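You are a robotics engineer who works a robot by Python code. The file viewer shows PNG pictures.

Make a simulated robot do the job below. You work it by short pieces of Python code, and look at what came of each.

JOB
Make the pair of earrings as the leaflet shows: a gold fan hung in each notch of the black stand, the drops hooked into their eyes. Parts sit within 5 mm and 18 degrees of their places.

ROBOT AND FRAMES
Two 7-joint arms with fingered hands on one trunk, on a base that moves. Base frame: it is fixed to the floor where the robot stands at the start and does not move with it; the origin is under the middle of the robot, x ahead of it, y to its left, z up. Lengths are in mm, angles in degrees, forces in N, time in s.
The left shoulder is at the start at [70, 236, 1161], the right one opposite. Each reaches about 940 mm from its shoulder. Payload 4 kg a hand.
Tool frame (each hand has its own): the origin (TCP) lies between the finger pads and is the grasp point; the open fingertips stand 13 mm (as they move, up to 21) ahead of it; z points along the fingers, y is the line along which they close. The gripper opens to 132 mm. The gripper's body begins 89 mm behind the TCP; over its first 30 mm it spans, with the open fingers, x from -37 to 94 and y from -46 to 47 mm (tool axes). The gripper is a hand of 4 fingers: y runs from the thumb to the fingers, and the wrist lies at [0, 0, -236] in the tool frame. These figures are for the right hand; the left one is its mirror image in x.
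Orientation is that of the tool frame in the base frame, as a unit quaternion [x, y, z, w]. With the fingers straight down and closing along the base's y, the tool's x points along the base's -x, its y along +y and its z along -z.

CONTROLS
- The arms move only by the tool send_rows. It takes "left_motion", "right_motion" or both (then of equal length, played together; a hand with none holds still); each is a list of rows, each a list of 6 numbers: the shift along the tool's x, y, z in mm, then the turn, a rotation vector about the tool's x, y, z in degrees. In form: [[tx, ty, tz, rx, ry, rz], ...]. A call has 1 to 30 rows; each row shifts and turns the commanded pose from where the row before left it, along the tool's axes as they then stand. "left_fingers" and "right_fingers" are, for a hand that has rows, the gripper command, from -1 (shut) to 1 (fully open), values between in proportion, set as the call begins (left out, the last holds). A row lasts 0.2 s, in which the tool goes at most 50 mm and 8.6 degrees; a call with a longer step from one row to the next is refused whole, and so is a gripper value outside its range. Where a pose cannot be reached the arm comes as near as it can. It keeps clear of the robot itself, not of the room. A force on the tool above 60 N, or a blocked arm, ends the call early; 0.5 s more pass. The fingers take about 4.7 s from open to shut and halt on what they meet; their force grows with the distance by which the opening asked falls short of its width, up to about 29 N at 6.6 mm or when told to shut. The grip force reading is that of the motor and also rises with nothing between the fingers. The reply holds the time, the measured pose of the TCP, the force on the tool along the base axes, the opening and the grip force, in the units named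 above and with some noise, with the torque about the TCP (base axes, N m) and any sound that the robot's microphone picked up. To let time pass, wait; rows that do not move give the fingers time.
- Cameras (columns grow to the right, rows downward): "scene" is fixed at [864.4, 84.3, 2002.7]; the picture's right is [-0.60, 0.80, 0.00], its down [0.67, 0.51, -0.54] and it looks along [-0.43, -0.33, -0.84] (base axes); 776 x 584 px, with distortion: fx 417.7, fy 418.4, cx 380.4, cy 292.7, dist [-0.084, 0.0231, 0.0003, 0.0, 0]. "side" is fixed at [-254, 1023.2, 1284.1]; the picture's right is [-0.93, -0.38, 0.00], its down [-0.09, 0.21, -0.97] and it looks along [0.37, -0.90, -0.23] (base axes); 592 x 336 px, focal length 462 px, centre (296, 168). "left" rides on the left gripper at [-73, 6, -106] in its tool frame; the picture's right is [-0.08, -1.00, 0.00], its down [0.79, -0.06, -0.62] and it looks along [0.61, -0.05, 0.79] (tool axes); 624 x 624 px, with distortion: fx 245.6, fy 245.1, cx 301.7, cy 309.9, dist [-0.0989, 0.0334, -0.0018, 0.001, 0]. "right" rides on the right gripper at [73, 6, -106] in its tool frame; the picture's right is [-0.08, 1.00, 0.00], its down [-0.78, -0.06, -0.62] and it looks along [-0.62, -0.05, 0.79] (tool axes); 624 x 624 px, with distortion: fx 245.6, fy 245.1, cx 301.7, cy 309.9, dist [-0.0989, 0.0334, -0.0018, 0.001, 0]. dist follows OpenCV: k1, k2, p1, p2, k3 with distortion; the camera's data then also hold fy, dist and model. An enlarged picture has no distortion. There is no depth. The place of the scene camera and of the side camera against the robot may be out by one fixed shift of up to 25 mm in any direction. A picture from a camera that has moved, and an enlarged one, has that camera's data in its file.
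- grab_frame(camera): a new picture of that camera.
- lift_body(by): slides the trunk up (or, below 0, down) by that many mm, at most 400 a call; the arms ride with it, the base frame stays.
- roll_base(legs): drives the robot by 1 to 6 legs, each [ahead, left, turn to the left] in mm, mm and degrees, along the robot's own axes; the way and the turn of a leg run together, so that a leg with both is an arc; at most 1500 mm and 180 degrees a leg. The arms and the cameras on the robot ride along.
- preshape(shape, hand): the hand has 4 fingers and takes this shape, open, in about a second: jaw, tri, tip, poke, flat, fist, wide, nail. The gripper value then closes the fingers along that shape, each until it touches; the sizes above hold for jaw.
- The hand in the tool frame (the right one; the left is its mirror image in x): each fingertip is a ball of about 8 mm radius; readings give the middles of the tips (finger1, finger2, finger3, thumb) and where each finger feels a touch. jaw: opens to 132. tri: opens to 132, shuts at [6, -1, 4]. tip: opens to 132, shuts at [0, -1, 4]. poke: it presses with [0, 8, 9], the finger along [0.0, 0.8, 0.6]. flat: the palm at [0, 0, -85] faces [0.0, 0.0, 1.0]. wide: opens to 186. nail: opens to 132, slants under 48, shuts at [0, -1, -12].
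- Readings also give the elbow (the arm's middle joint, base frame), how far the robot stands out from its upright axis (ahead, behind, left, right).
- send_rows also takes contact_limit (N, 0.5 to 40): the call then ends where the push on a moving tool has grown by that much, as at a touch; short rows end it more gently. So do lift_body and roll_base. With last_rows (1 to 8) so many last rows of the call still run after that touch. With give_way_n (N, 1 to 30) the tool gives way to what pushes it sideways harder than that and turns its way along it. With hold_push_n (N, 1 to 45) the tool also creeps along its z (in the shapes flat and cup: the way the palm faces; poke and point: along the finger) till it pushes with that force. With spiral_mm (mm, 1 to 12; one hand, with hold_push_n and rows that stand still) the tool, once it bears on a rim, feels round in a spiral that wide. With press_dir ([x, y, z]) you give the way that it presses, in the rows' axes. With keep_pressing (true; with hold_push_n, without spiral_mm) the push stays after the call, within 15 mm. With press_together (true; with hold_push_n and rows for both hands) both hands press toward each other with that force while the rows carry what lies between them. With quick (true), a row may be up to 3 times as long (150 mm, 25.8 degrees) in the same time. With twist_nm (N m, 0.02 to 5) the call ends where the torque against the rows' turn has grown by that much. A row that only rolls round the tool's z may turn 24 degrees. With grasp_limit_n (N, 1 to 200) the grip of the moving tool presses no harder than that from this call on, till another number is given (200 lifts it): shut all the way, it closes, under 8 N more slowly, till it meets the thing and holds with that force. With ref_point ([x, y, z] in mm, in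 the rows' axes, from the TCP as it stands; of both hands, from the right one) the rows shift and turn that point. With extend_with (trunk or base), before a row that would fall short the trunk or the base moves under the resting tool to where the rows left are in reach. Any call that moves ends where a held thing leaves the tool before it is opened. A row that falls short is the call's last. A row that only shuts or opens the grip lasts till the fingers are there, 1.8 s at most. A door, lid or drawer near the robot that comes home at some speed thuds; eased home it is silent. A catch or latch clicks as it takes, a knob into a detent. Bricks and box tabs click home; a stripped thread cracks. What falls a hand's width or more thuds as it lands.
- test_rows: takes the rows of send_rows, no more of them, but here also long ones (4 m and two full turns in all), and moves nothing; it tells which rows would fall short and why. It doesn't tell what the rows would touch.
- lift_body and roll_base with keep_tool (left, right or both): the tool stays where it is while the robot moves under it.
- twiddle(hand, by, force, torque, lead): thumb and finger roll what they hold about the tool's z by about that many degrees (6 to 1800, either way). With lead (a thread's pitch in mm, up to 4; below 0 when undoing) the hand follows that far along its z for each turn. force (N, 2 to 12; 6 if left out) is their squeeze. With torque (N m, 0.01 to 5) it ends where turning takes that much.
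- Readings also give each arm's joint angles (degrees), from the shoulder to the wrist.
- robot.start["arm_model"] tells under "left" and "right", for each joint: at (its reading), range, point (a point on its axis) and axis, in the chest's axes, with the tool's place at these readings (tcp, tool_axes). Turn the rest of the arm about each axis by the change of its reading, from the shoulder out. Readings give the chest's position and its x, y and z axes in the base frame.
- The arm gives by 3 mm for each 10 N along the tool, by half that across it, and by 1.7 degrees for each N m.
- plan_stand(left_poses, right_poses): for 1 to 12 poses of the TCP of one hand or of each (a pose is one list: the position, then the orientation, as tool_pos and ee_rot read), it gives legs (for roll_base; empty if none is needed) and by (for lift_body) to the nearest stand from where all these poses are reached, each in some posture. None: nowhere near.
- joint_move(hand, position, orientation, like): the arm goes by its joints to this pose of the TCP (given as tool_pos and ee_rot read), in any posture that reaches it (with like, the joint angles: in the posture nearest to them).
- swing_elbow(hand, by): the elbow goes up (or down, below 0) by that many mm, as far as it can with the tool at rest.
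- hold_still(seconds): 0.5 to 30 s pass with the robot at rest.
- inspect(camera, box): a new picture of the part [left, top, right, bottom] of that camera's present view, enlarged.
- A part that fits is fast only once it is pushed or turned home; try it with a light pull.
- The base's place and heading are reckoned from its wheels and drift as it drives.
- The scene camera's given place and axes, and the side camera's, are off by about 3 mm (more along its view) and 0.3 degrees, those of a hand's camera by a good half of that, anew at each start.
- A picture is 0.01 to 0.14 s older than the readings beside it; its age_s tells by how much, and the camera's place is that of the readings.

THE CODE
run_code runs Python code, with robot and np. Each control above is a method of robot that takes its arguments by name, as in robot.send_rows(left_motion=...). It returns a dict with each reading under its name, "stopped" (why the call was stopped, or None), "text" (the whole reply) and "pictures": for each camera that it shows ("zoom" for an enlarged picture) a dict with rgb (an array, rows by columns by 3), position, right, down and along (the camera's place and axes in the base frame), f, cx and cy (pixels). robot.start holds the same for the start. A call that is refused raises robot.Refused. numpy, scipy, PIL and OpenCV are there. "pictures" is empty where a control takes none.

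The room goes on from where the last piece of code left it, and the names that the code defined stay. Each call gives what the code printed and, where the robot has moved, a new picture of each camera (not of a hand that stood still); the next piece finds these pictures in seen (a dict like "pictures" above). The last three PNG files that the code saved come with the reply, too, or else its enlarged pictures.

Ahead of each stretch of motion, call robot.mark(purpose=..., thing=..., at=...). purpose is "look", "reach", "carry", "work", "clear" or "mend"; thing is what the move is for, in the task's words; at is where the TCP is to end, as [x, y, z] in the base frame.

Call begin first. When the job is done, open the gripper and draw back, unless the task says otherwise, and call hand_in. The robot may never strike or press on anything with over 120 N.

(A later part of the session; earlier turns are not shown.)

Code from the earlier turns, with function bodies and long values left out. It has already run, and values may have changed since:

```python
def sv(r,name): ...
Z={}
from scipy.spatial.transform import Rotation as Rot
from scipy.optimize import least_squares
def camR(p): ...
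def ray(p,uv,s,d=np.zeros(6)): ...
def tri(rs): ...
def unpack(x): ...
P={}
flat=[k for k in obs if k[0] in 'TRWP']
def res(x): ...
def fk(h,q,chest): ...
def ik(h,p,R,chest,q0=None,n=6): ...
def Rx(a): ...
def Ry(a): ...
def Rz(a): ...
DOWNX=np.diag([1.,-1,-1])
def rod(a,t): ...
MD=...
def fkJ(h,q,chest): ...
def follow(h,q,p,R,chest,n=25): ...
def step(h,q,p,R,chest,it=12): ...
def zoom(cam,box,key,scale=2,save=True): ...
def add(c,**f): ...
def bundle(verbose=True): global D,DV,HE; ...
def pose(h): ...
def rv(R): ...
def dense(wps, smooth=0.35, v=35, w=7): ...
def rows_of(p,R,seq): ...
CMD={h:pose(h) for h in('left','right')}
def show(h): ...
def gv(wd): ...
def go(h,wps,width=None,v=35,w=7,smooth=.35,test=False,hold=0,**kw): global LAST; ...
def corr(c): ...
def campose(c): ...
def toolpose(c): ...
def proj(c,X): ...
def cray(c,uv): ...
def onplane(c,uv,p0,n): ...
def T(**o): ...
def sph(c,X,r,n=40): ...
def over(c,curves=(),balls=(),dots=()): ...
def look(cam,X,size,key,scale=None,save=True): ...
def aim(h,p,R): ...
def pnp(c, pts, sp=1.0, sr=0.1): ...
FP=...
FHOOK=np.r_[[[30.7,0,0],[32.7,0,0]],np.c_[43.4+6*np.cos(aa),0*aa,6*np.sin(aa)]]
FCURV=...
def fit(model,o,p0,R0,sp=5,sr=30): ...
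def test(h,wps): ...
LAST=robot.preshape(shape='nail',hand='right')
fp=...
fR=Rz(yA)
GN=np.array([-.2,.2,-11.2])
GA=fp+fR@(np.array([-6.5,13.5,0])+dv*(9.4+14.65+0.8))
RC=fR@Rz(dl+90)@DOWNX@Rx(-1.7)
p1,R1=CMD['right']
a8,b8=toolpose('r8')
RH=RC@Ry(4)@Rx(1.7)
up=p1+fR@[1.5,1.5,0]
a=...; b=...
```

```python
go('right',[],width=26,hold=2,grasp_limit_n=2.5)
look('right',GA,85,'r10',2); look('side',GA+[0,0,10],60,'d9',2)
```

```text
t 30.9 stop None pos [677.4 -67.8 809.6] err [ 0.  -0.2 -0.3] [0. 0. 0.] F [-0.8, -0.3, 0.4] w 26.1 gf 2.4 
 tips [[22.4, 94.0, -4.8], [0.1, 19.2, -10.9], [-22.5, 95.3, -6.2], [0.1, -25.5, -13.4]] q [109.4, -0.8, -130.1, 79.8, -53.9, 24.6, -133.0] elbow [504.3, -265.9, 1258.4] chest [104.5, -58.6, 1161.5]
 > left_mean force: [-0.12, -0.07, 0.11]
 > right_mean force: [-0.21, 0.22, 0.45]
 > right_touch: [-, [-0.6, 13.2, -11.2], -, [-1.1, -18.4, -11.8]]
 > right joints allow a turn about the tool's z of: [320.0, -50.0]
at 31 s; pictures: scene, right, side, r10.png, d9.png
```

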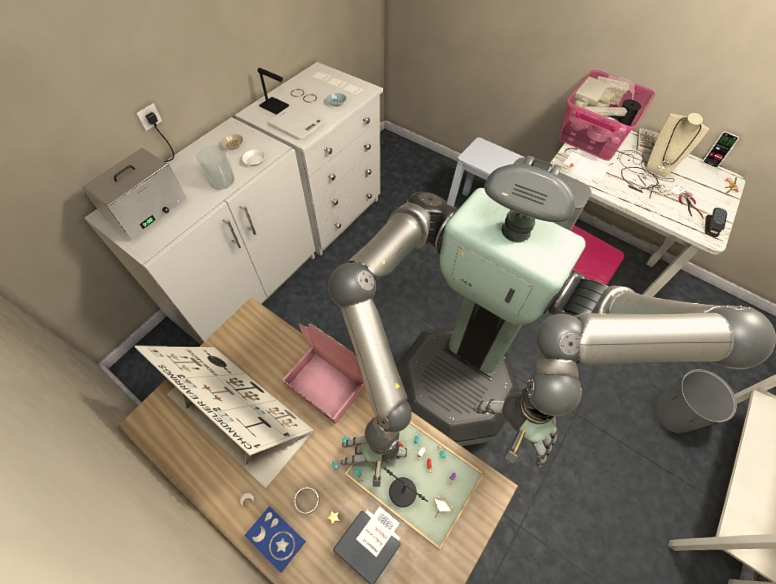

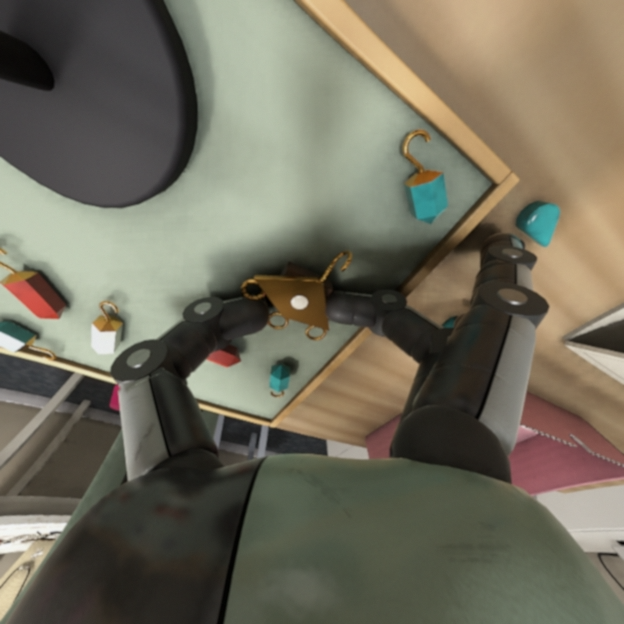

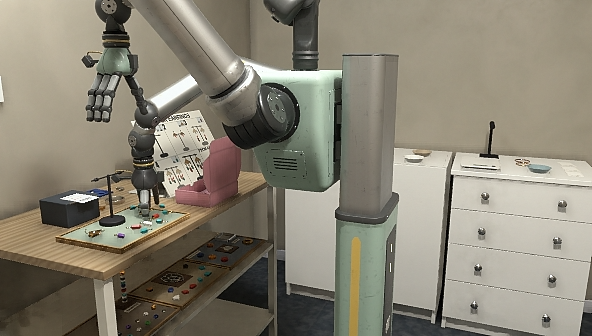

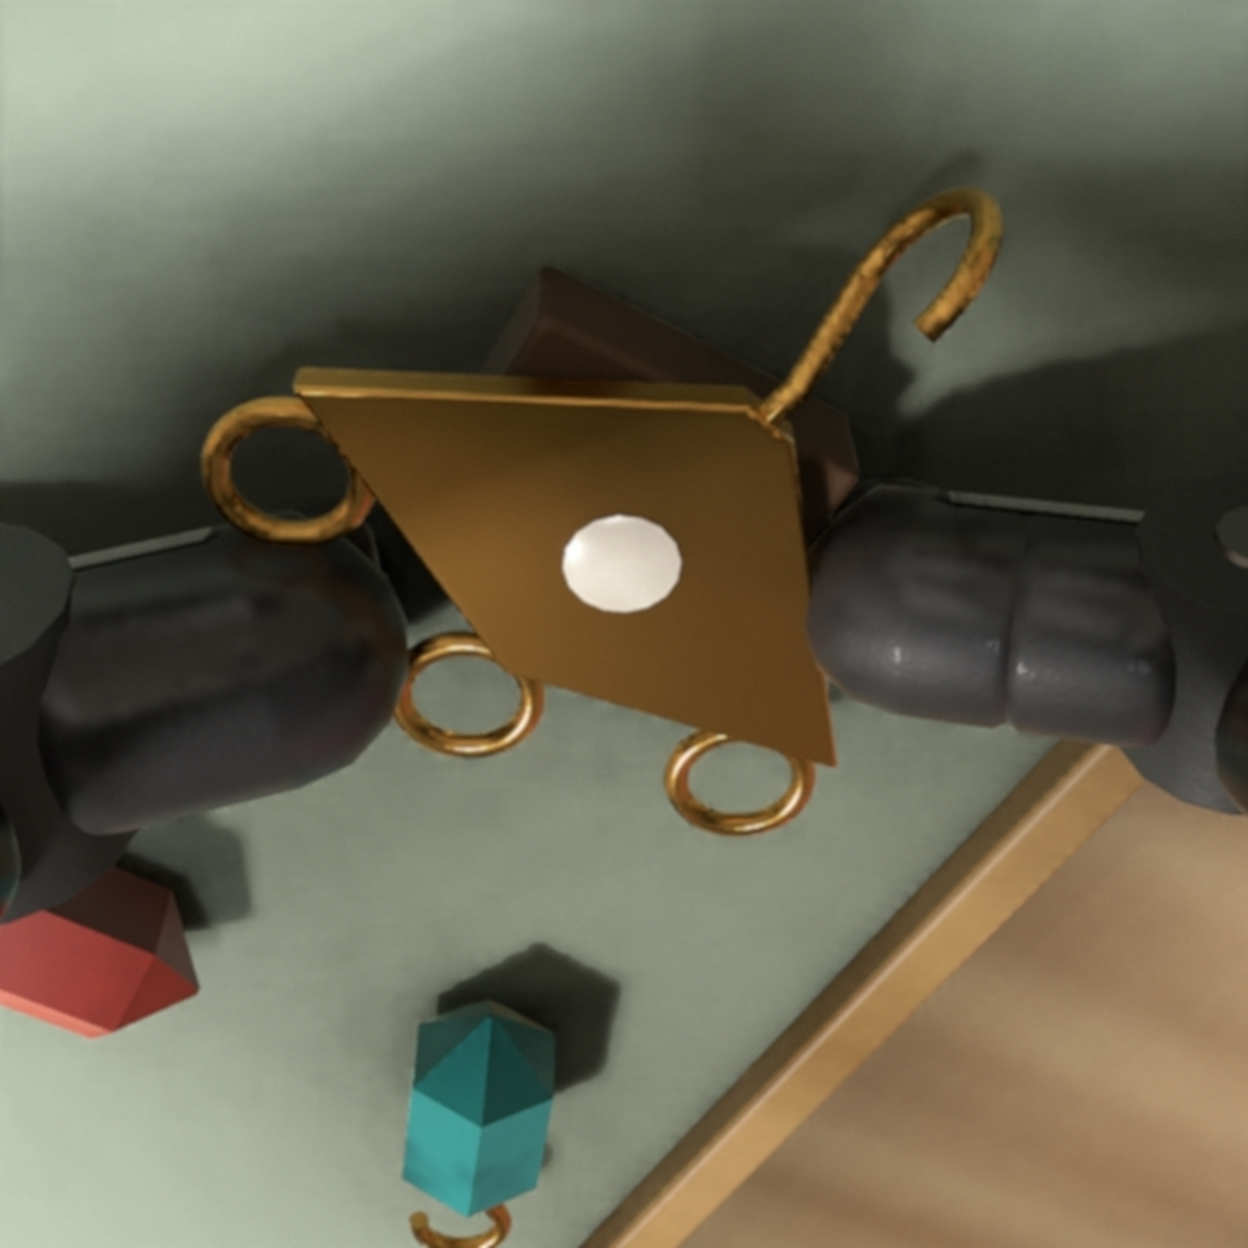

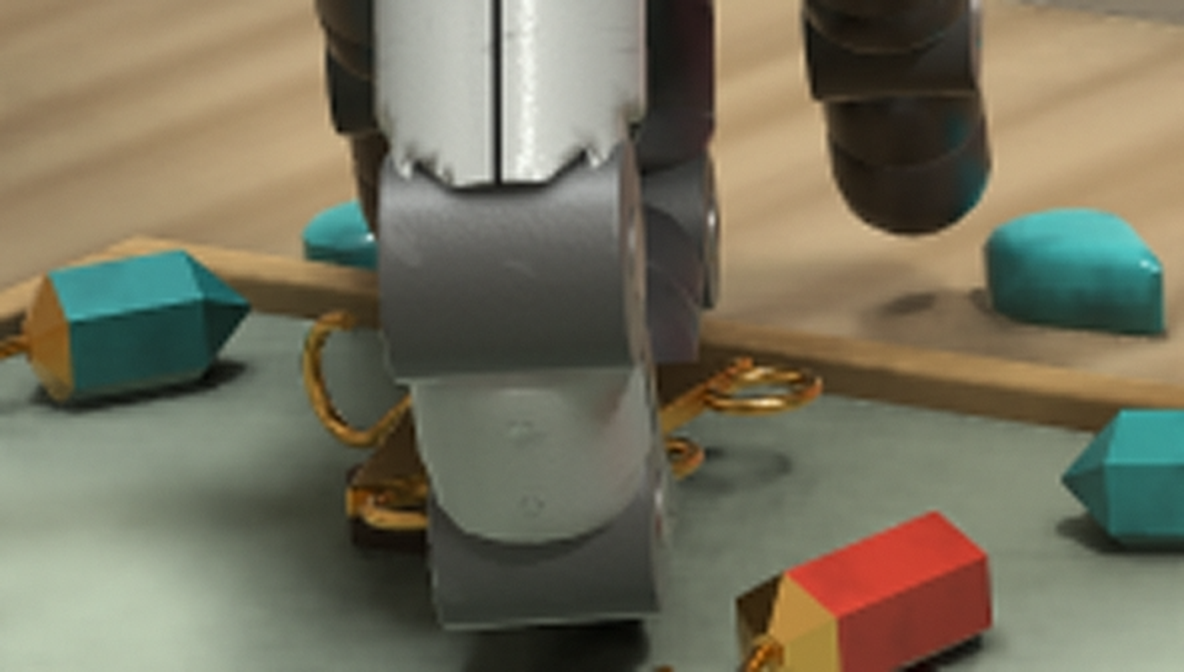

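```python
robot.mark(purpose='carry',thing='right gold fan',at=[712,-12,914])
p1,R1=CMD['right']
go('right',[(p1+[0,-1,7],R1)],v=4)
a,b=pose('right'); look('right',a+b@GN,85,'r11',2)
print(Z['r10']['cx'],Z['r10']['cy'],Z['r10']['f'],Z['r11']['cx'],Z['r11']['cy'],Z['r11']['f'])
```

```text
t 32.0 stop None pos [677.3 -66.7 816.1] err [-0.1  1.9 -0.8] [ 0.14 -0.07  0.  ] F [0.2, 0.1, -0.6] w 25.3 gf 0.7 
 tips [[22.8, 99.6, -8.4], [-0.3, 20.0, -9.7], [-22.1, 98.4, -8.7], [0.1, -24.9, -12.3]] q [110.1, -0.6, -129.8, 80.1, -54.3, 25.0, -133.0] elbow [503.3, -266.1, 1261.6] chest [104.5, -58.6, 1161.5]
 > right_touch: [-, [-0.8, 13.4, -10.9], -, [-0.5, -18.0, -11.6]]
 > right joints allow a turn about the tool's z of: [320.0, -50.0]
318.8 308.7 879.7 314.8 310.7 857.2
at 32 s; pictures: scene, right, side, r11.png
```

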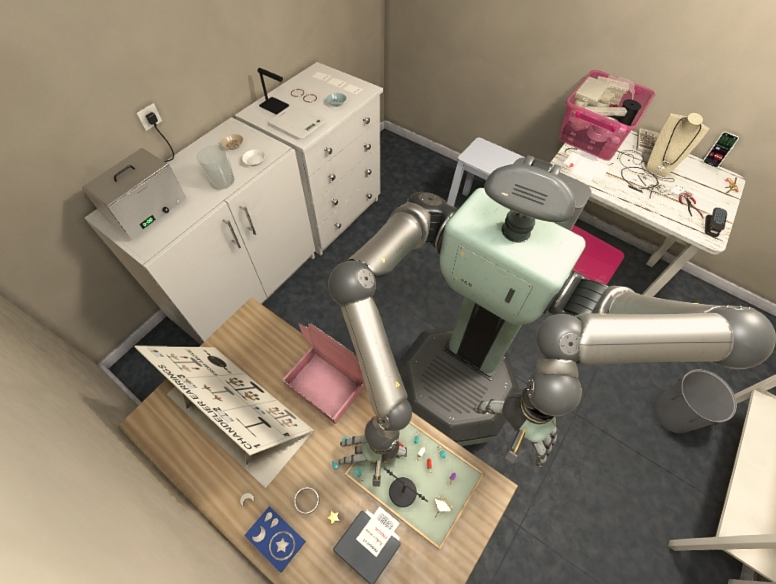

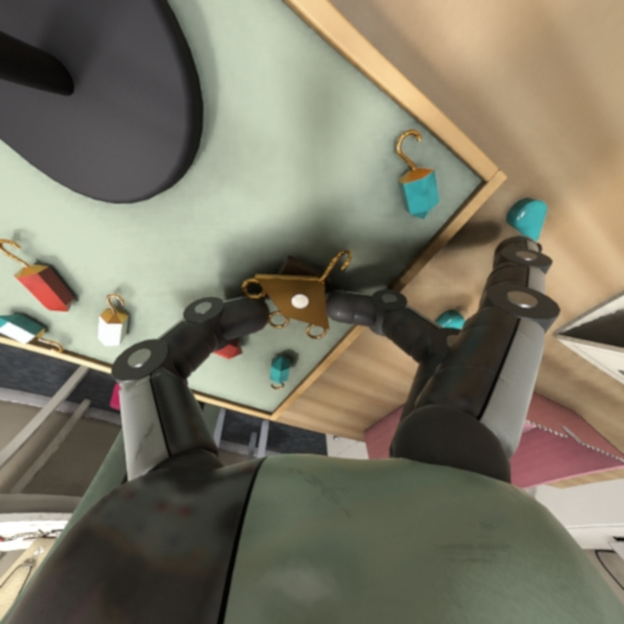

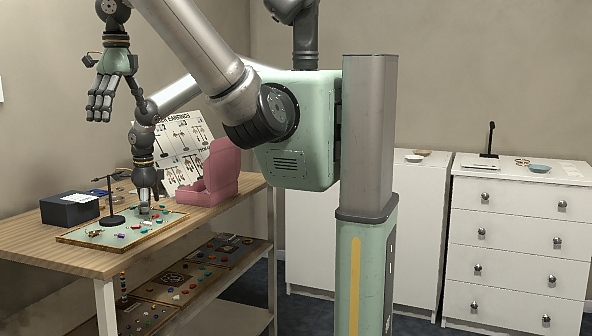

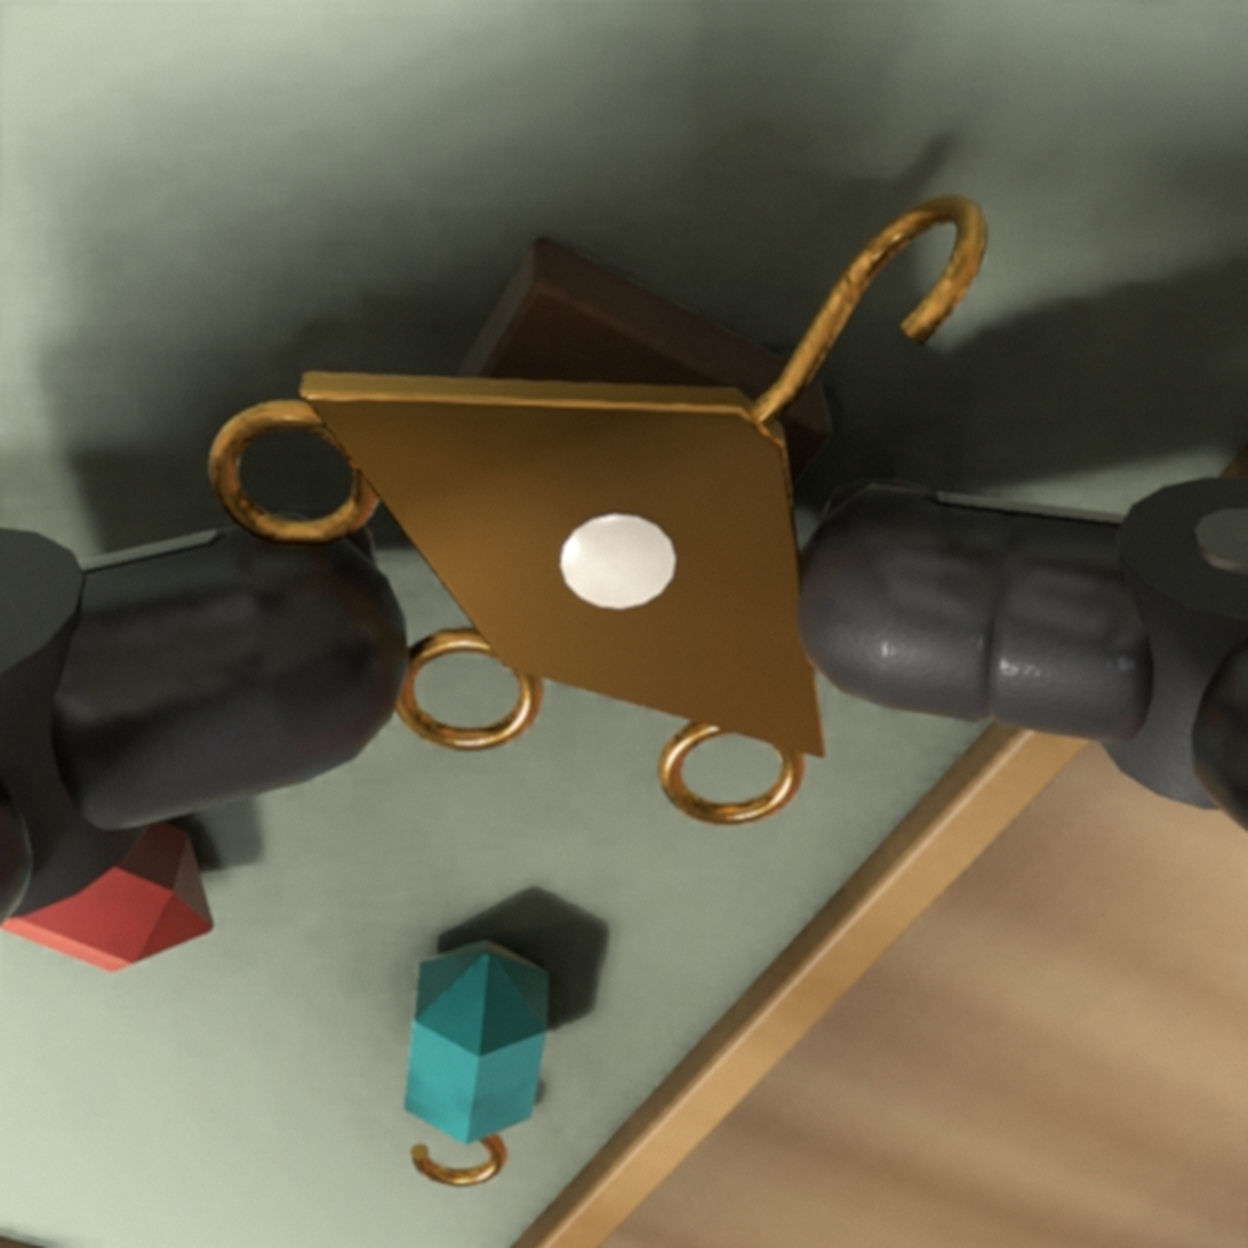

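```python
a,b=toolpose('r11')
fp1,fR1=fit(FP,{'r11':dict(r0=(731,771),r1=(468,688),r2=(295,472),dot=(618,561),c0=(824,756),c2=(302,397),t0=(782,440),t2=(741,413),end=(911,332))},fp+[0,0,7],fR)
HELD=(b.T@(fp1-a),b.T@fR1); print(HELD[0],rv(fR1))
def fanpose(notch,bar,tilt,yaw,held=None):
    hp,hR=held or HELD; R=Rz(yaw)@Ry(tilt-90); p=P[notch]-R@np.array(bar,float); Rt=R@hR.T; return p-Rt@hp,Rt
def family(h,p,R,chest):
    out=[]; lo,hi=MD[h]['rg'].T; rng=np.random.default_rng(1)
    for j3 in range(-145,20,15):
        for k in range(6):
            idx=[0,1,3,4,5,6]; x0=(lo+(hi-lo)*rng.uniform(.1,.9,7))[idx]
            def f(x):
                X,Rr,_,_=fkJ(h,np.insert(x,2,j3),chest); return np.r_[X-p,rv(Rr@R.T)*3]
            s=least_squares(f,x0,bounds=(lo[idx]-[0,0,0,0,0,100],hi[idx]+[0,0,0,0,0,100]),max_nfev=40)
            if s.cost<.1: q=np.insert(s.x,2,j3); print(q.round(0),fkJ(h,q,chest)[2][3].round(0),np.linalg.svd(fkJ(h,q,chest)[3])[1][-1].round(2)); break
CH=np.array(LAST['chest position'])
for t,y in((25,14),(12,14)): print(t,y); family('right',*fanpose('nA',[46,0,0],t,y),CH)
p1,R1=CMD['right']
wp=[(p1+[-10,-22,22],R1),fanpose('nA',[48,60,0],55,8),fanpose('nA',[38.5,28,14],25,14),fanpose('nA',[38.5,0,14],25,14),fanpose('nA',[46,0,0],12,14)]
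for p,R in wp: print(p,R[:,2])
go('right',wp,test=True);
```

```text
fit res mm [ 0.2 -0.1 -0.1  0.  -0.2  0.1  0.  -0.1 -0.   0.   0.2 -0.1 -0.3  0.1  0.2  0.1  0.  -0. ]
[ -5.15 -11.19 -11.25] [ -1.1   -1.12 -10.89]
25 14
[ 127.  -19. -145.  114.  -42.  -48.  251.] [ 443. -165. 1339.] 0.25
[ 114.   -1. -130.  113.  -51.  -56.  232.] [ 496. -266. 1285.] 0.21
[ 100.   12. -115.  113.  -55.  -64.  213.] [ 514. -336. 1210.] 0.17
[  85.   20. -100.  113.  -50.  -70.  190.] [ 507. -383. 1129.] 0.14
[ 63.  27. -85. 115.  -8. -76. 131.] [ 461. -423. 1016.] 0.15
[ 37.  16. -70. 113.  50. -70.  56.] [ 388. -360.  897.] 0.14
[ 23.   4. -55. 113.  55. -63.  30.] [ 324. -291.  848.] 0.17
[  9. -13. -40. 113.  50. -54.   9.] [ 249. -197.  836.] 0.22
12 14
[ 115.  -21. -145.  109.  -66.  -65.  -92.] [ 469. -151. 1274.] 0.18
[  86.   15. -130.  110.   55.  -76.  114.] [ 510. -363. 1118.] 0.15
[  70.   19. -115.  109.   66.  -68.   88.] [ 485. -382. 1037.] 0.16
[  57.   21. -100.  109.   65.  -62.   74.] [ 450. -388.  975.] 0.19
[ 44.  19. -85. 109.  60. -55.  62.] [ 407. -380.  920.] 0.23
[ 30.  15. -70. 110.  54. -49.  52.] [ 355. -356.  872.] 0.26
[ 17.   7. -55. 111.  45. -43.  40.] [ 294. -311.  836.] 0.29
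[  5.  -6. -40. 112.  33. -37.  27.] [ 225. -237.  822.] 0.32
[667.4 -90.6 838.9] [ 0.02 -0.02 -1.  ]
[701.06 -75.05 920.7 ] [ 0.57  0.08 -0.82]
[734.23 -36.68 915.76] [ 0.88  0.22 -0.42]
[727.46  -9.51 915.76] [ 0.88  0.22 -0.42]
[720.03 -11.37 914.83] [ 0.95  0.24 -0.21]
15 every row is in reach
right fingertips at the last pose, as now bent (base frame): [[741.0, -59.0, 1001.0], [716.0, -26.0, 930.0], [742.0, -93.0, 970.0], [699.0, 3.0, 899.0]]
at 32 s; pictures: scene, side
```

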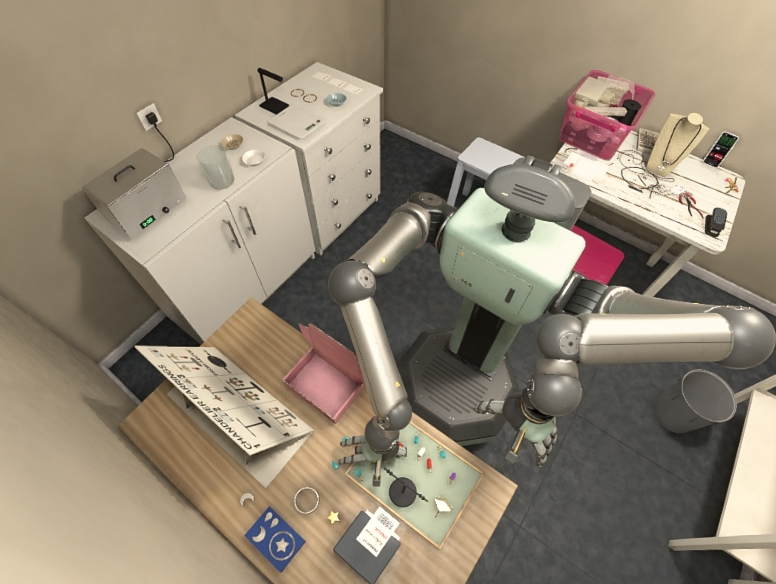

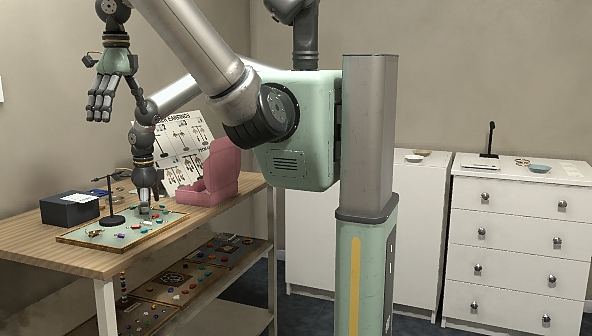

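```python
def cap(a,b,r,r2=None,st=3):
    a=np.array(a,float); b=np.array(b,float); n=max(2,int(np.linalg.norm(b-a)/st)+1); return np.c_[np.linspace(a,b,n),np.linspace(r,r2 or r,n)]
def chain(pts,rs): return np.concatenate([cap(pts[i],pts[i+1],rs[i],rs[i+1]) for i in range(len(pts)-1)])
def handm(h,shape,w):
    M={}
    M['palm']=np.r_[[[x,y,-111,22] for x,y in[(15,23),(-15,23),(15,-23),(-15,-23),(18,0),(-18,0),(0,25),(0,-25)]],cap([0,0,-135],[0,0,-200],31,st=10),[[0,0,-236,46]]]
    M['block']=np.r_[cap([-52,0,-110],[-52,0,-128],10.5),cap([-42,0,-110],[-42,0,-128],10.5)]
    M['cam']=np.r_[[[80,6,-118,17]],cap([40,6,-118],[70,6,-118],7),cap([33,6,-135],[82,6,-140],2)]
    if shape=='nail':
        f=[[0,w/2+8,-10.5],[0,w/2+27.4,-20],[0,60+(w-47)*.2,-47],[0,30,-88]]; t=[[0,-w/2-9.4,-12.3],[0,-w/2-29.8,-18],[0,-63.4+(47-w)*.25,-50.6],[0,-30,-88]]
    else:
        f=[[0,w/2+8,4.8],[0,w/2+21,-16.3],[0,52+(w-42)*.3,-43],[0,30,-88]]; t=[[0,-w/2-9.4,3.8],[0,-w/2-16-(42-w)*.12,-18],[0,-53+(42-w)*.25,-46],[0,-30,-88]]
    M['fing']=chain(f,[8,9.5,11,10]); M['thumb']=chain(t,[9.4,11,12.5,11.5])
    M['splay']=np.concatenate([chain([[x,y,z],[x,83,-30],[x,62,-52],[x,30,-88]],[8.5,9.5,11,10]) for x in(-23,23) for y,z in((94,-5),(103,-12))])
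    if h=='left':
        for k in M: M[k]=M[k]*[-1,1,1,1]
    return M
def xf(S_,p,R): return np.c_[S_[:,:3]@R.T+p,S_[:,3]]
def wire(c,r=.8): return np.concatenate([cap(c[i],c[i+1],r,st=.7) for i in range(len(c)-1)])
FANS=np.r_[np.concatenate([wire(c) for c in FCURV[:3]]),wire(FCURV[3]*[1,1,0],1.5),wire(FHOOK)]
ab=np.radians(np.linspace(-118,92,16)); DHOOK=np.r_[[[0,0,0],[1.5,0,0]],np.c_[9.2+4*np.cos(ab),-4*np.sin(ab),0*ab]]  # drop frame: x to hook, tip of hook at -y, z up as it lies
def dropS(L): return np.r_[wire(DHOOK),cap([-6,0,0],[-L+8,0,0],6.8,st=2),[[-L+2,0,0,2]]]
def dropframe(k):
    a=P[k+'root']-P[k+'tip']; R=Rz(np.degrees(np.arctan2(a[1],a[0]))); p=P[k+'root'].copy(); p[2]=np.mean([P[q][2] for q in flat]); return p,R
bd=(P['nB']-P['nA'])/np.linalg.norm(P['nB']-P['nA']); pc=P['post'].copy()
OB={'bar':np.r_[cap(P['endA'],P['endB'],2,st=1),[np.r_[P[n]+bd*s*5.6,4.2] for n in('nA','nB') for s in(-1,1)]],'post':cap(pc-[0,0,3],[pc[0],pc[1],826],4,st=2),
 'base':np.array([[pc[0]+r*np.cos(t),pc[1]+r*np.sin(t),821.5,5] for r in(12,22,31.5) for t in np.linspace(0,6.28,40)]),
 'box':np.array([[x,y,z,5] for x in(795,830) for y in range(-10,105,8) for z in range(810,875,8)]+[[775,y,872,3] for y in range(10,90,6)]),
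 'pink':np.array([[x,-240,z,6] for x in range(550,665,10) for z in(820,845)]+[[540,y,z,12] for y in range(-400,-215,15) for z in range(850,965,15)])}
for k in('R1','R2','T1','T2','T3','T4'): OB[k]=xf(dropS(29 if k[0]=='R' else 22),*dropframe(k))
for k,L in(('W',29),('P',22)):
    d=P[k+'end']-P[k+'tip']; R=Rz(np.degrees(np.arctan2(d[1],d[0])+np.arctan2(4,L+9))); OB[k]=xf(dropS(L),P[k+'tip']+R[:,0]*L,R)
from scipy.spatial.distance import cdist
def clear(h,seq,shape,w,held=None,skip=(),top=6,ob=None):
    M=handm(h,shape,w); out={}
    if held is not None: M['held']=held
    for i,(p,R) in enumerate(seq):
        for m,Sm in M.items():
            A=xf(Sm,p,R)
            for o,So in (ob or OB).items():
                if o in skip: continue
                d=(cdist(A[:,:3],So[:,:3])-A[:,3:]-So[:,3]).min()
                if d<out.get((m,o),(1e9,))[0]: out[m,o]=(round(d,1),i)
            on=(A[:,0]>545-A[:,3])&(A[:,0]<775+A[:,3])&(A[:,1]>-115-A[:,3])&(A[:,1]<190+A[:,3]); d=(A[:,2]-A[:,3]-np.where(on,811,799)).min()
            if d<out.get((m,'floor'),(1e9,))[0]: out[m,'floor']=(round(d,1),i)
    s=sorted(out.items(),key=lambda kv:kv[1])[:top]; print(len(seq),[(k[0]+'-'+k[1],float(v[0]),v[1]) for k,v in s])
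wp=[(p1+[-10,-22,22],R1),fanpose('nA',[48,60,0],55,8),fanpose('nA',[38.5,28,14],25,14),fanpose('nA',[38.5,12,15],25,14)]
seq=dense([CMD['right']]+wp,v=10,w=3); clear('right',seq,'nail',27,xf(FANS,*HELD),top=9)
clear('right',[fanpose('nA',[38.5,0,14],25,14),fanpose('nA',[38.7,0,4],25,14),fanpose('nA',[42,0,0],22,14),fanpose('nA',[46,0,0],16,14)],'nail',27,xf(FANS,*HELD))
```

```text
29 [('held-bar', 8.2, 28), ('cam-bar', 8.5, 2), ('thumb-floor', 11.6, 0), ('fing-floor', 12.3, 0), ('held-floor', 14.4, 0), ('fing-bar', 15.4, 28), ('thumb-R1', 16.3, 0), ('splay-floor', 19.9, 0), ('palm-bar', 23.4, 0)]
4 [('fing-bar', -0.2, 1), ('held-bar', 0.6, 3), ('held-post', 16.8, 0), ('thumb-post', 18.6, 0), ('thumb-bar', 30.9, 1), ('splay-bar', 31.1, 0)]
at 32 s; pictures: none, as the robot has not moved
```

```python
def fanpose(notch,bar,tilt,yaw,roll=0,held=None):
    hp,hR=held or HELD; R=Rz(yaw)@Ry(tilt-90)@Rz(roll); p=P[notch]-R@np.array(bar,float); Rt=R@hR.T; return p-Rt@hp,Rt
clear('right',[fanpose('nA',[38.5,0,14],25,14,-10),fanpose('nA',[38.7,0,4],25,14,-10),fanpose('nA',[42,0,0],22,14,-10),fanpose('nA',[46,0,0],16,14,-4)],'nail',27,xf(FANS,*HELD))
wp=[(p1+[-10,-22,22],R1)]+[aim('right',*q) for q in(fanpose('nA',[48,60,0],55,8,-5),fanpose('nA',[38.5,28,14],27,14,-10),fanpose('nA',[38,3,16],25,14,-10))]
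clear('right',dense([CMD['right']]+wp,v=10,w=3),'nail',27,xf(FANS,*HELD))
go('right',wp+[aim('right',*fanpose('nA',[46,0,0],16,14,-4))],test=True)
go('right',wp,width=0,v=14,w=5,grasp_limit_n=2.5)
look('right',P['nA']+[8,0,-20],95,'r12',2); look('side',P['nA']+[0,0,-20],80,'d9',2); look('scene',P['nA'],70,'s6',1.5)
```

```text
4 [('held-bar', 0.6, 3), ('fing-bar', 1.0, 1), ('held-post', 11.7, 0), ('thumb-post', 12.0, 0), ('splay-bar', 28.9, 0), ('thumb-bar', 30.0, 1)]
29 [('cam-bar', 8.4, 2), ('held-bar', 9.1, 27), ('thumb-post', 10.3, 28), ('fing-bar', 10.8, 28), ('thumb-floor', 11.5, 0), ('fing-floor', 12.2, 0)]
14 every row is in reach
right fingertips at the last pose, as now bent (base frame): [[746.0, -62.0, 997.0], [716.0, -25.0, 931.0], [744.0, -94.0, 965.0], [698.0, 5.0, 902.0]]
t 33.1 stop stopped in row 4 (right hand): the held thing left the tool; the commanded pose is now the measured one pos [668.4 -88.3 842.8] err [0. 0. 0.] [0. 0. 0.] F [-0.1, 0.4, 0.0] w 19.1 gf 0.1 
 tips [[23.1, 100.1, -10.4], [-0.3, 14.5, -11.3], [-22.8, 100.5, -10.0], [-0.6, -21.5, -12.5]] q [114.3, 3.7, -128.7, 87.5, -54.9, 22.5, -132.3] elbow [496.9, -293.0, 1285.7] chest [104.2, -58.8, 1161.5]
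 > right joints allow a turn about the tool's z of: [310.0, -50.0]
 > stopped in row 4 (right hand): the held thing left the tool; the commanded pose is now the measured one
Traceback (most recent call last):
  File "code40", line 8, in <module>
    look('right',P['nA']+[8,0,-20],95,'r12',2); look('side',P['nA']+[0,0,-20],80,'d9',2); look('scene',P['nA'],70,'s6',1.5)
    ~~~~^^^^^^^^^^^^^^^^^^^^^^^^^^^^^^^^^^^^^^
  File "code17", line 36, in look
    return zoom(cam,box,key,scale or {'scene':1.5,'side':2}.get(cam,1.5),save)
  File "code14", line 2, in zoom
    r=robot.inspect(camera=cam,box=[int(round(v)) for v in box]); p=dict(list(r['pictures'].values())[0]); Z[key]=p; SC[key]=scale; p['cam']=cam
Refused: -347842 is not a number from 0 to 624
at 33 s; pictures: scene, right, side
```

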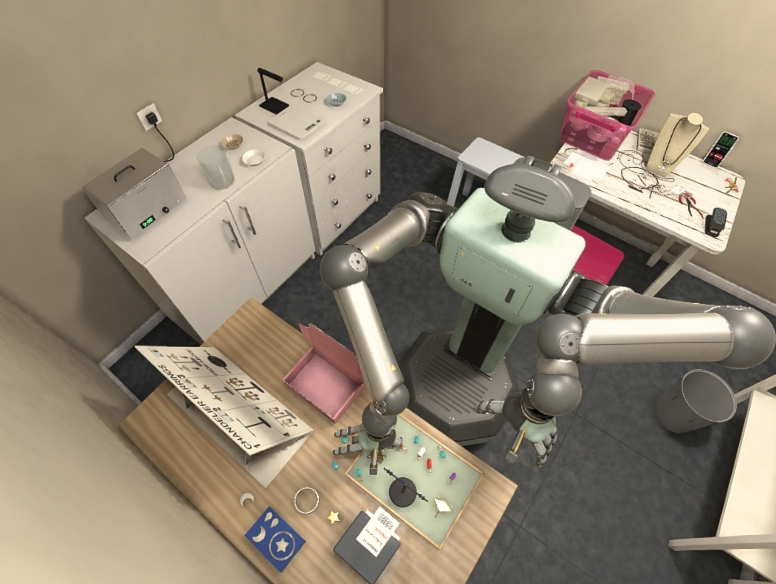

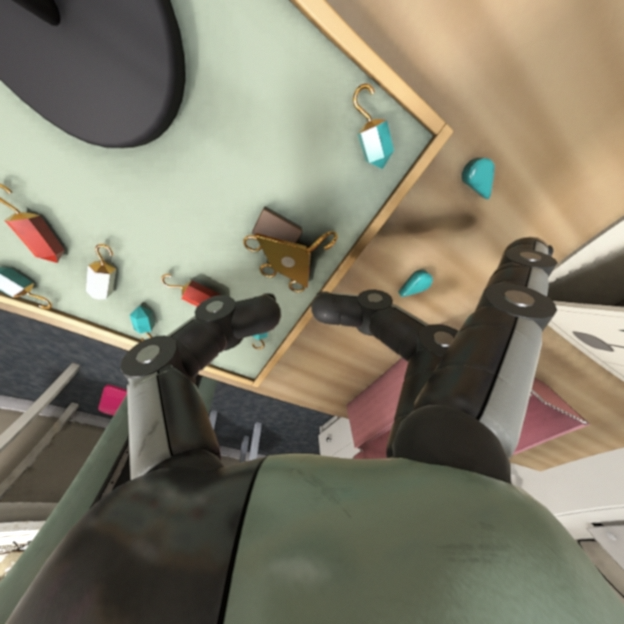

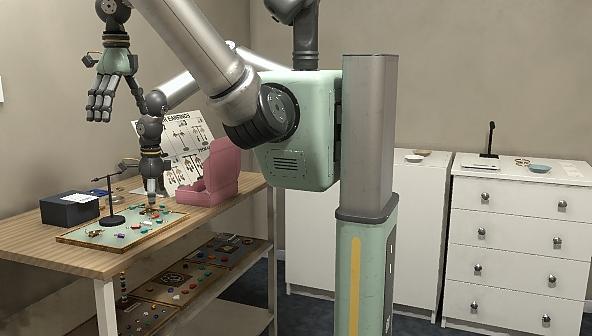

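```python
X=np.array([668,-75,815.])
look('right',X,80,'r12',2); look('side',X,40,'d9',3); look('left',X,70,'l4',2)
```

```text
at 34 s; pictures: r12.png, d9.png, l4.png
```

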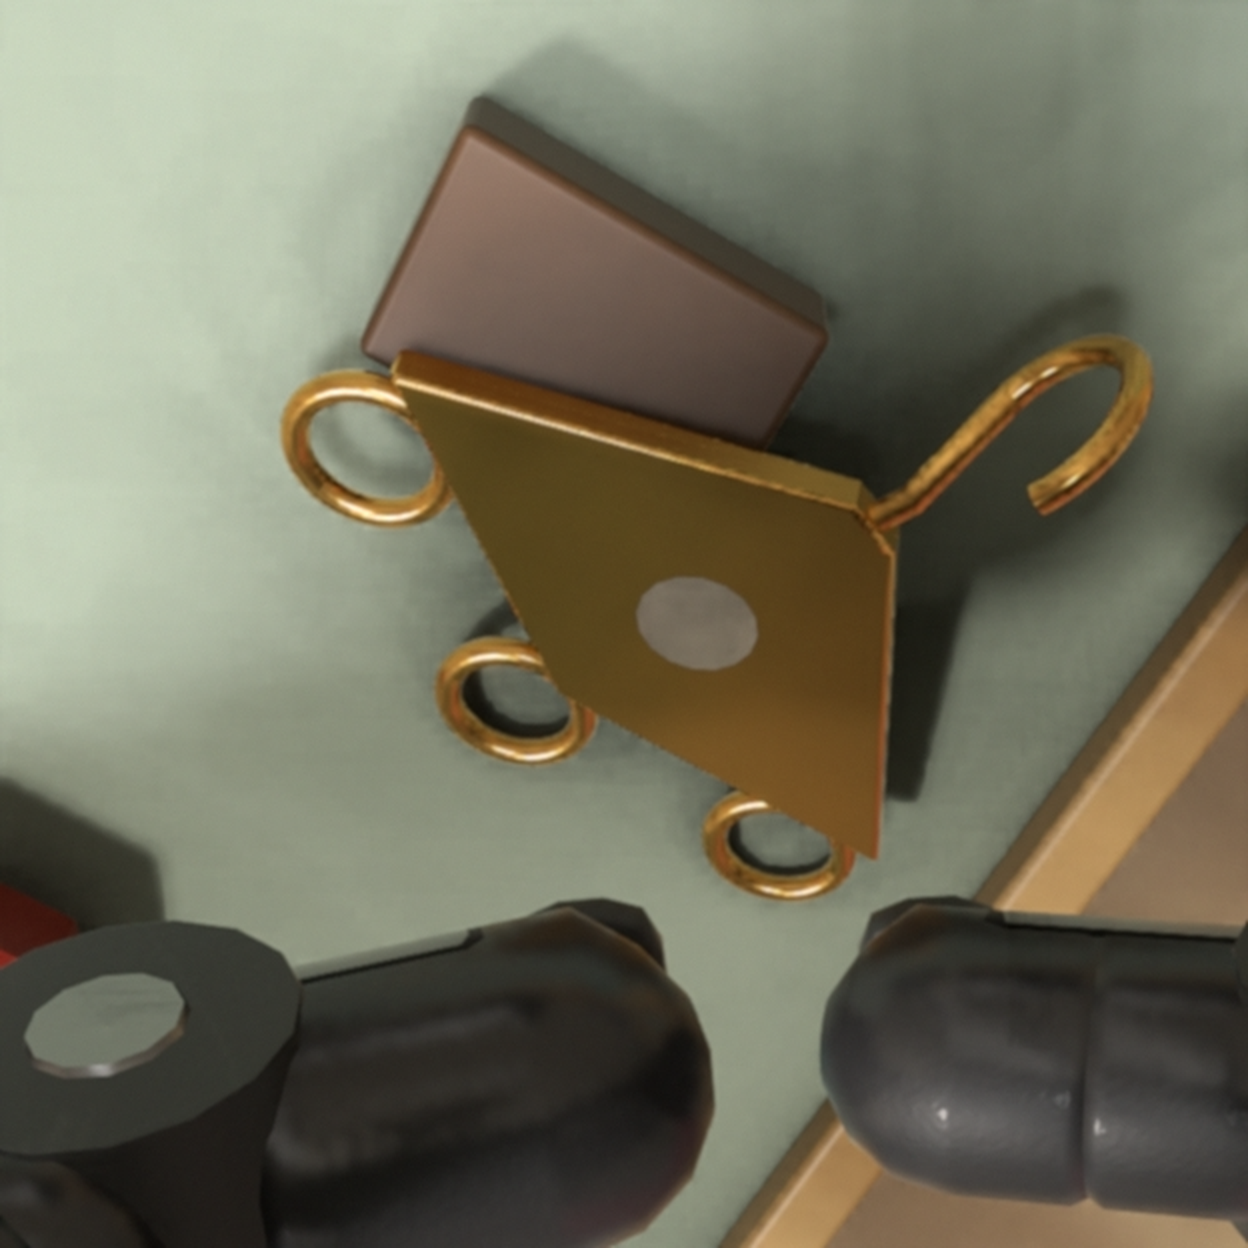

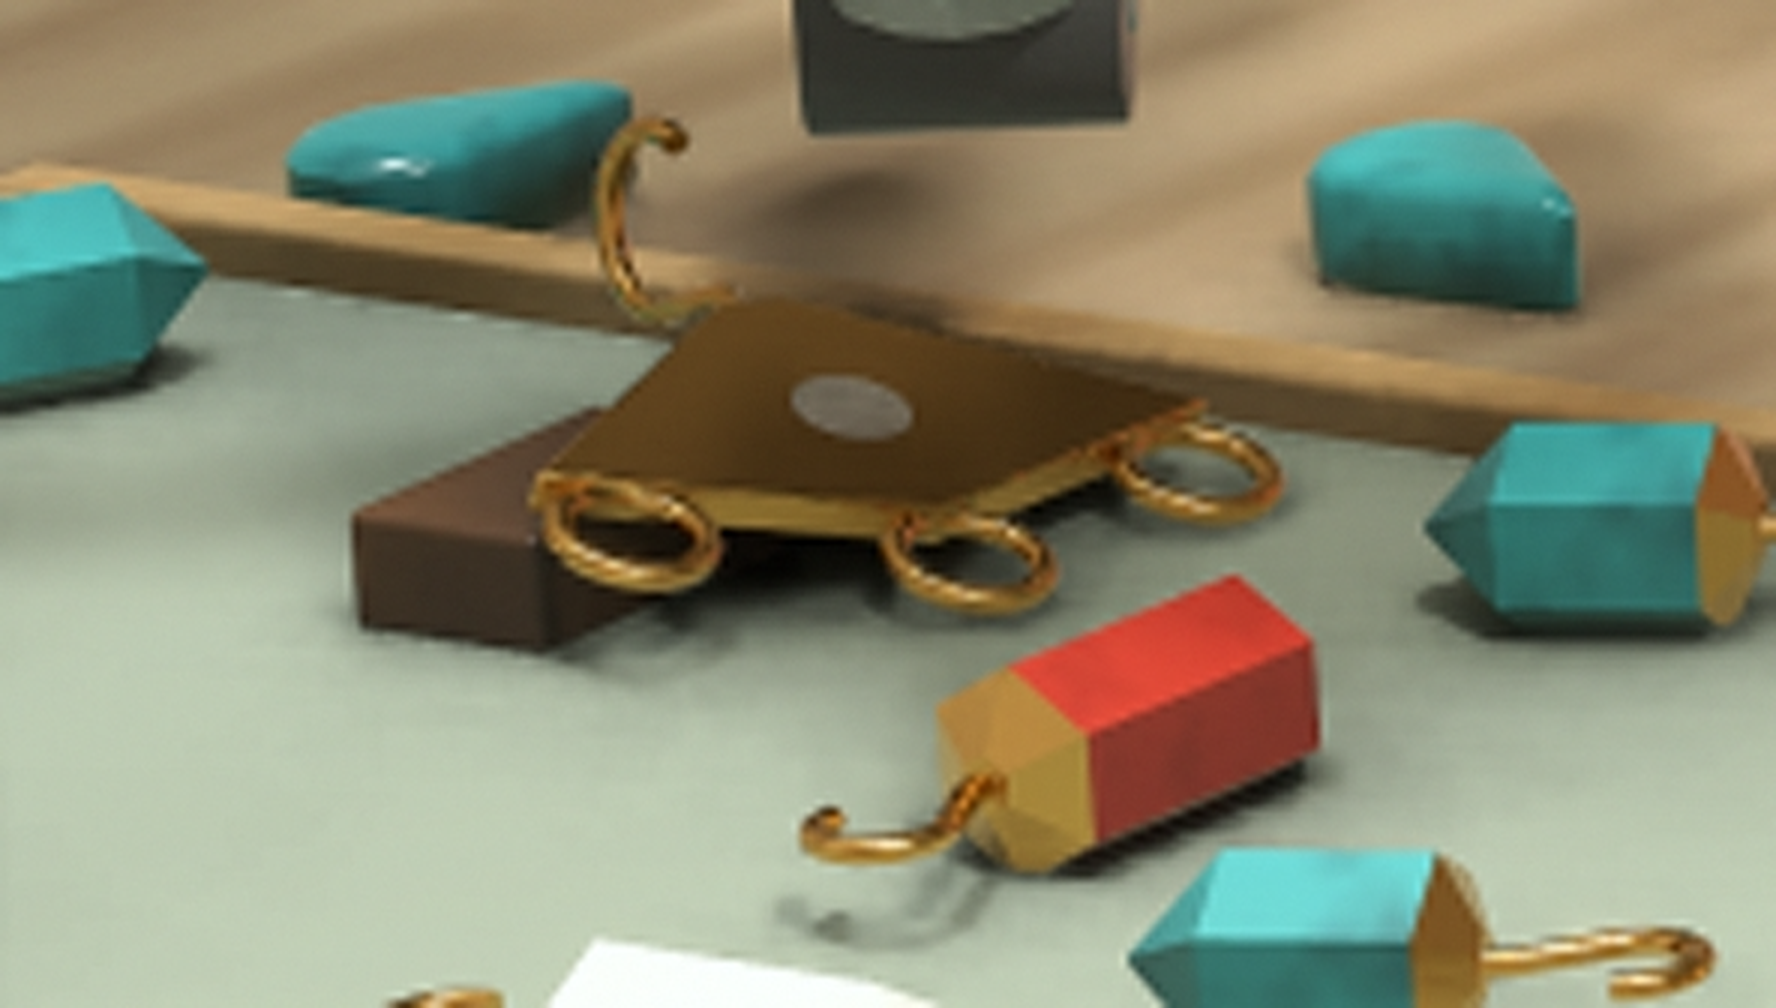

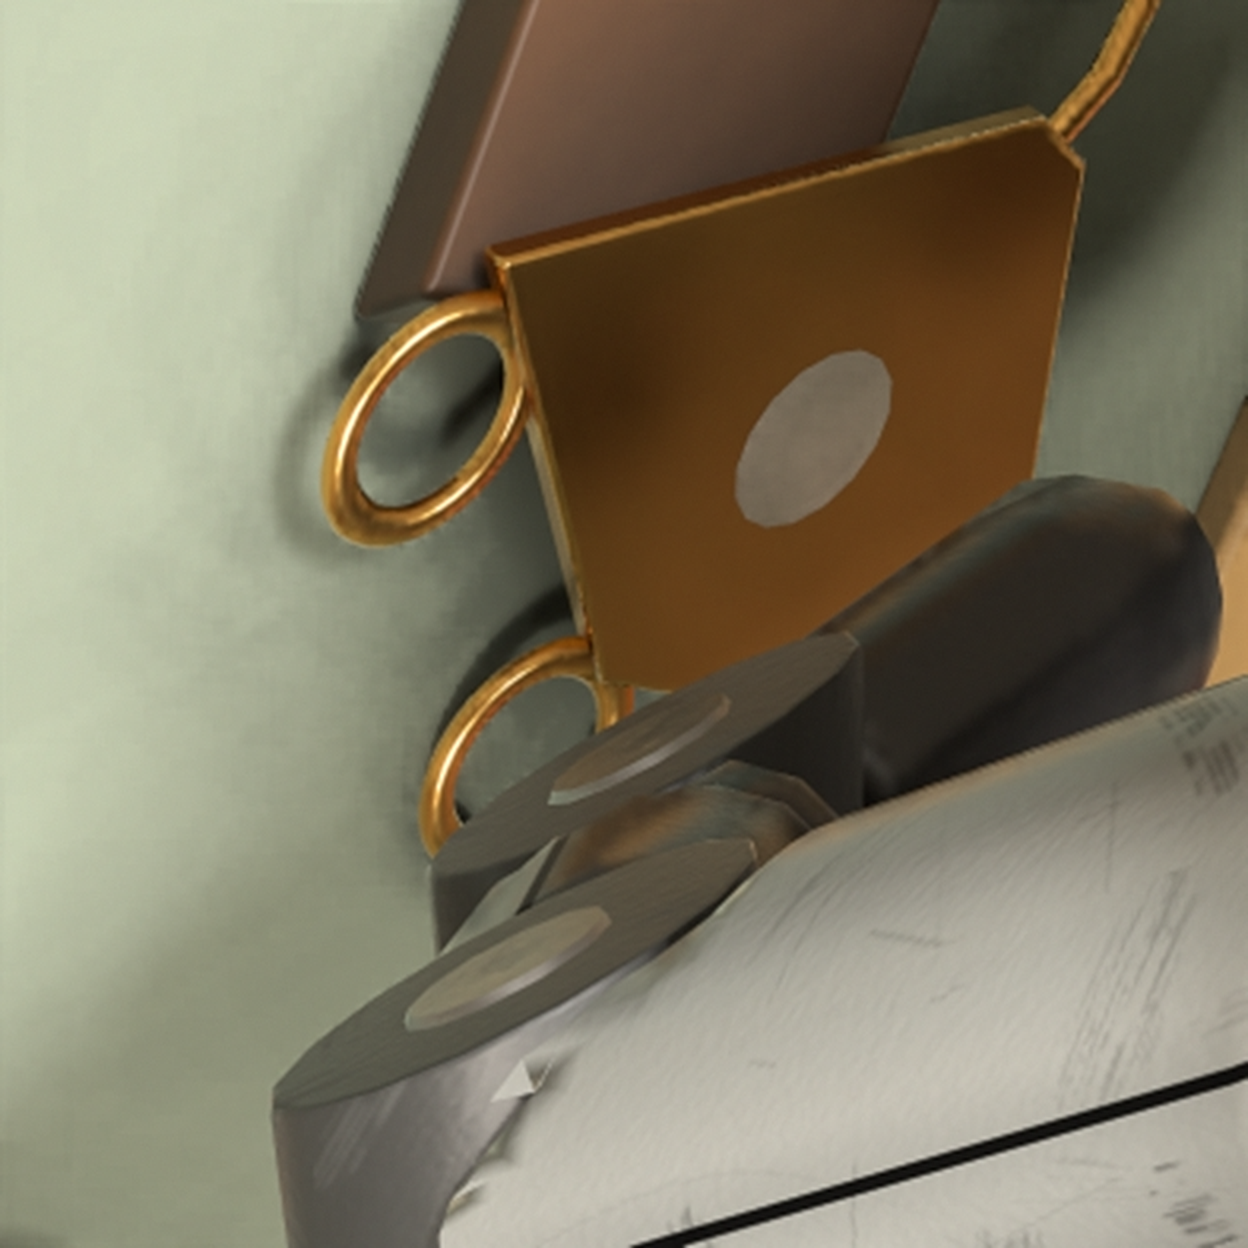

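```python
a,b=toolpose('r11')
for n,uv in (('finger',(917,603)),('thumb',(268,650))):
    X=onplane('r11',uv,a-.3*b[:,0],b[:,0]); print(n,fR1.T@(X-fp1))
P['blk1']=np.array([692.0,-52.2,818.2]); P['blk2']=np.array([692.1,-76.2,818.2]); P['blk3']=np.array([678.0,-52.2,818.2])
a,b=pnp('r12',dict(blk1=(468,124),blk2=(830,336),blk3=(361,351)))
fp,fR=fit(FP,{'r12':dict(r0=(779,844),r1=(516,700),r2=(369,448),dot=(697,622),c0=(877,859),c2=(393,382),t0=(893,555),t2=(855,510),end=(1036,500)),'d9':dict(r0=(1197,478),r1=(970,568),r2=(631,543),dot=(852,412)),'l4':dict(r2=(426,418),dot=(813,438),t0=(1084,166))},np.array([658,-72,813.]),Rz(-23)@Ry(-20))
print(fp,Rot.from_matrix(fR).as_euler('ZYX',degrees=True)); HC=fp+fR@[43.2,0,0]; print(HC,fR[:,1])
yA=np.degrees(np.arctan2(-fR[0,1],fR[1,1])); print(yA)
GN=np.array([-.2,0,-11.3]); RK=Rz(yA)@DOWNX@Rx(2)
q1=(HC+[0,0,22]-RK@GN,RK); q2=(HC-RK@GN,RK)
OB['fanB']=xf(FANS,P['FBr1'],np.eye(3)); OB['blkA']=np.array([[x,y,816.4,2] for x in np.linspace(680,690,5) for y in np.linspace(-74,-54,9)])
clear('right',dense([CMD['right'],q1,q2],v=5,w=3),'nail',19,top=8)
HO=np.array([620,-10,950.]); RHo=Rz(20)@DOWNX
test('right',[q1,q2,(HO-RHo@GN,RHo)])
```

```text
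finger [ 26.73 -19.27  -0.69]
thumb [-6.37 12.97  0.33]
pnp [-0.11 -0.55 -0.12 -0.03 -0.01 -0.04] res mm 0.5771100375577861
tool [667.62 -88.11 842.31] off [-0.78  0.19 -0.49] [-0.13  0.17  0.01]
fit res mm [ 0.1 -0.5  0.2 -0.7  0.4 -0.5  0.3 -0.3 -0.2 -0.5  0.6 -0.5 -0.1 -0.3  0.4  0.4  0.4  0.2  0.2 -0.6 -0.  -0.5  0.1 -0.7  0.1 -1.1 -0.6  0.6 -0.3  0.3 -0.5
  0.1]
[659.93 -71.28 813.4 ] [-23.93 -20.59   8.13]
[696.89 -87.69 828.59] [0.36 0.93 0.13]
-21.05697911518488
25 [('fing-floor', 8.2, 24), ('thumb-blkA', 8.2, 24), ('thumb-floor', 9.9, 24), ('cam-bar', 10.5, 0), ('splay-floor', 11.5, 24), ('palm-bar', 19.2, 12), ('fing-blkA', 21.9, 24), ('thumb-T4', 29.1, 24)]
every row is in reach
right fingertips at the last pose, as now bent (base frame): [[676.0, -97.0, 950.0], [623.0, -17.0, 949.0], [633.0, -113.0, 950.0], [615.0, 5.0, 950.0]]
at 34 s; pictures: scene, right, side
```

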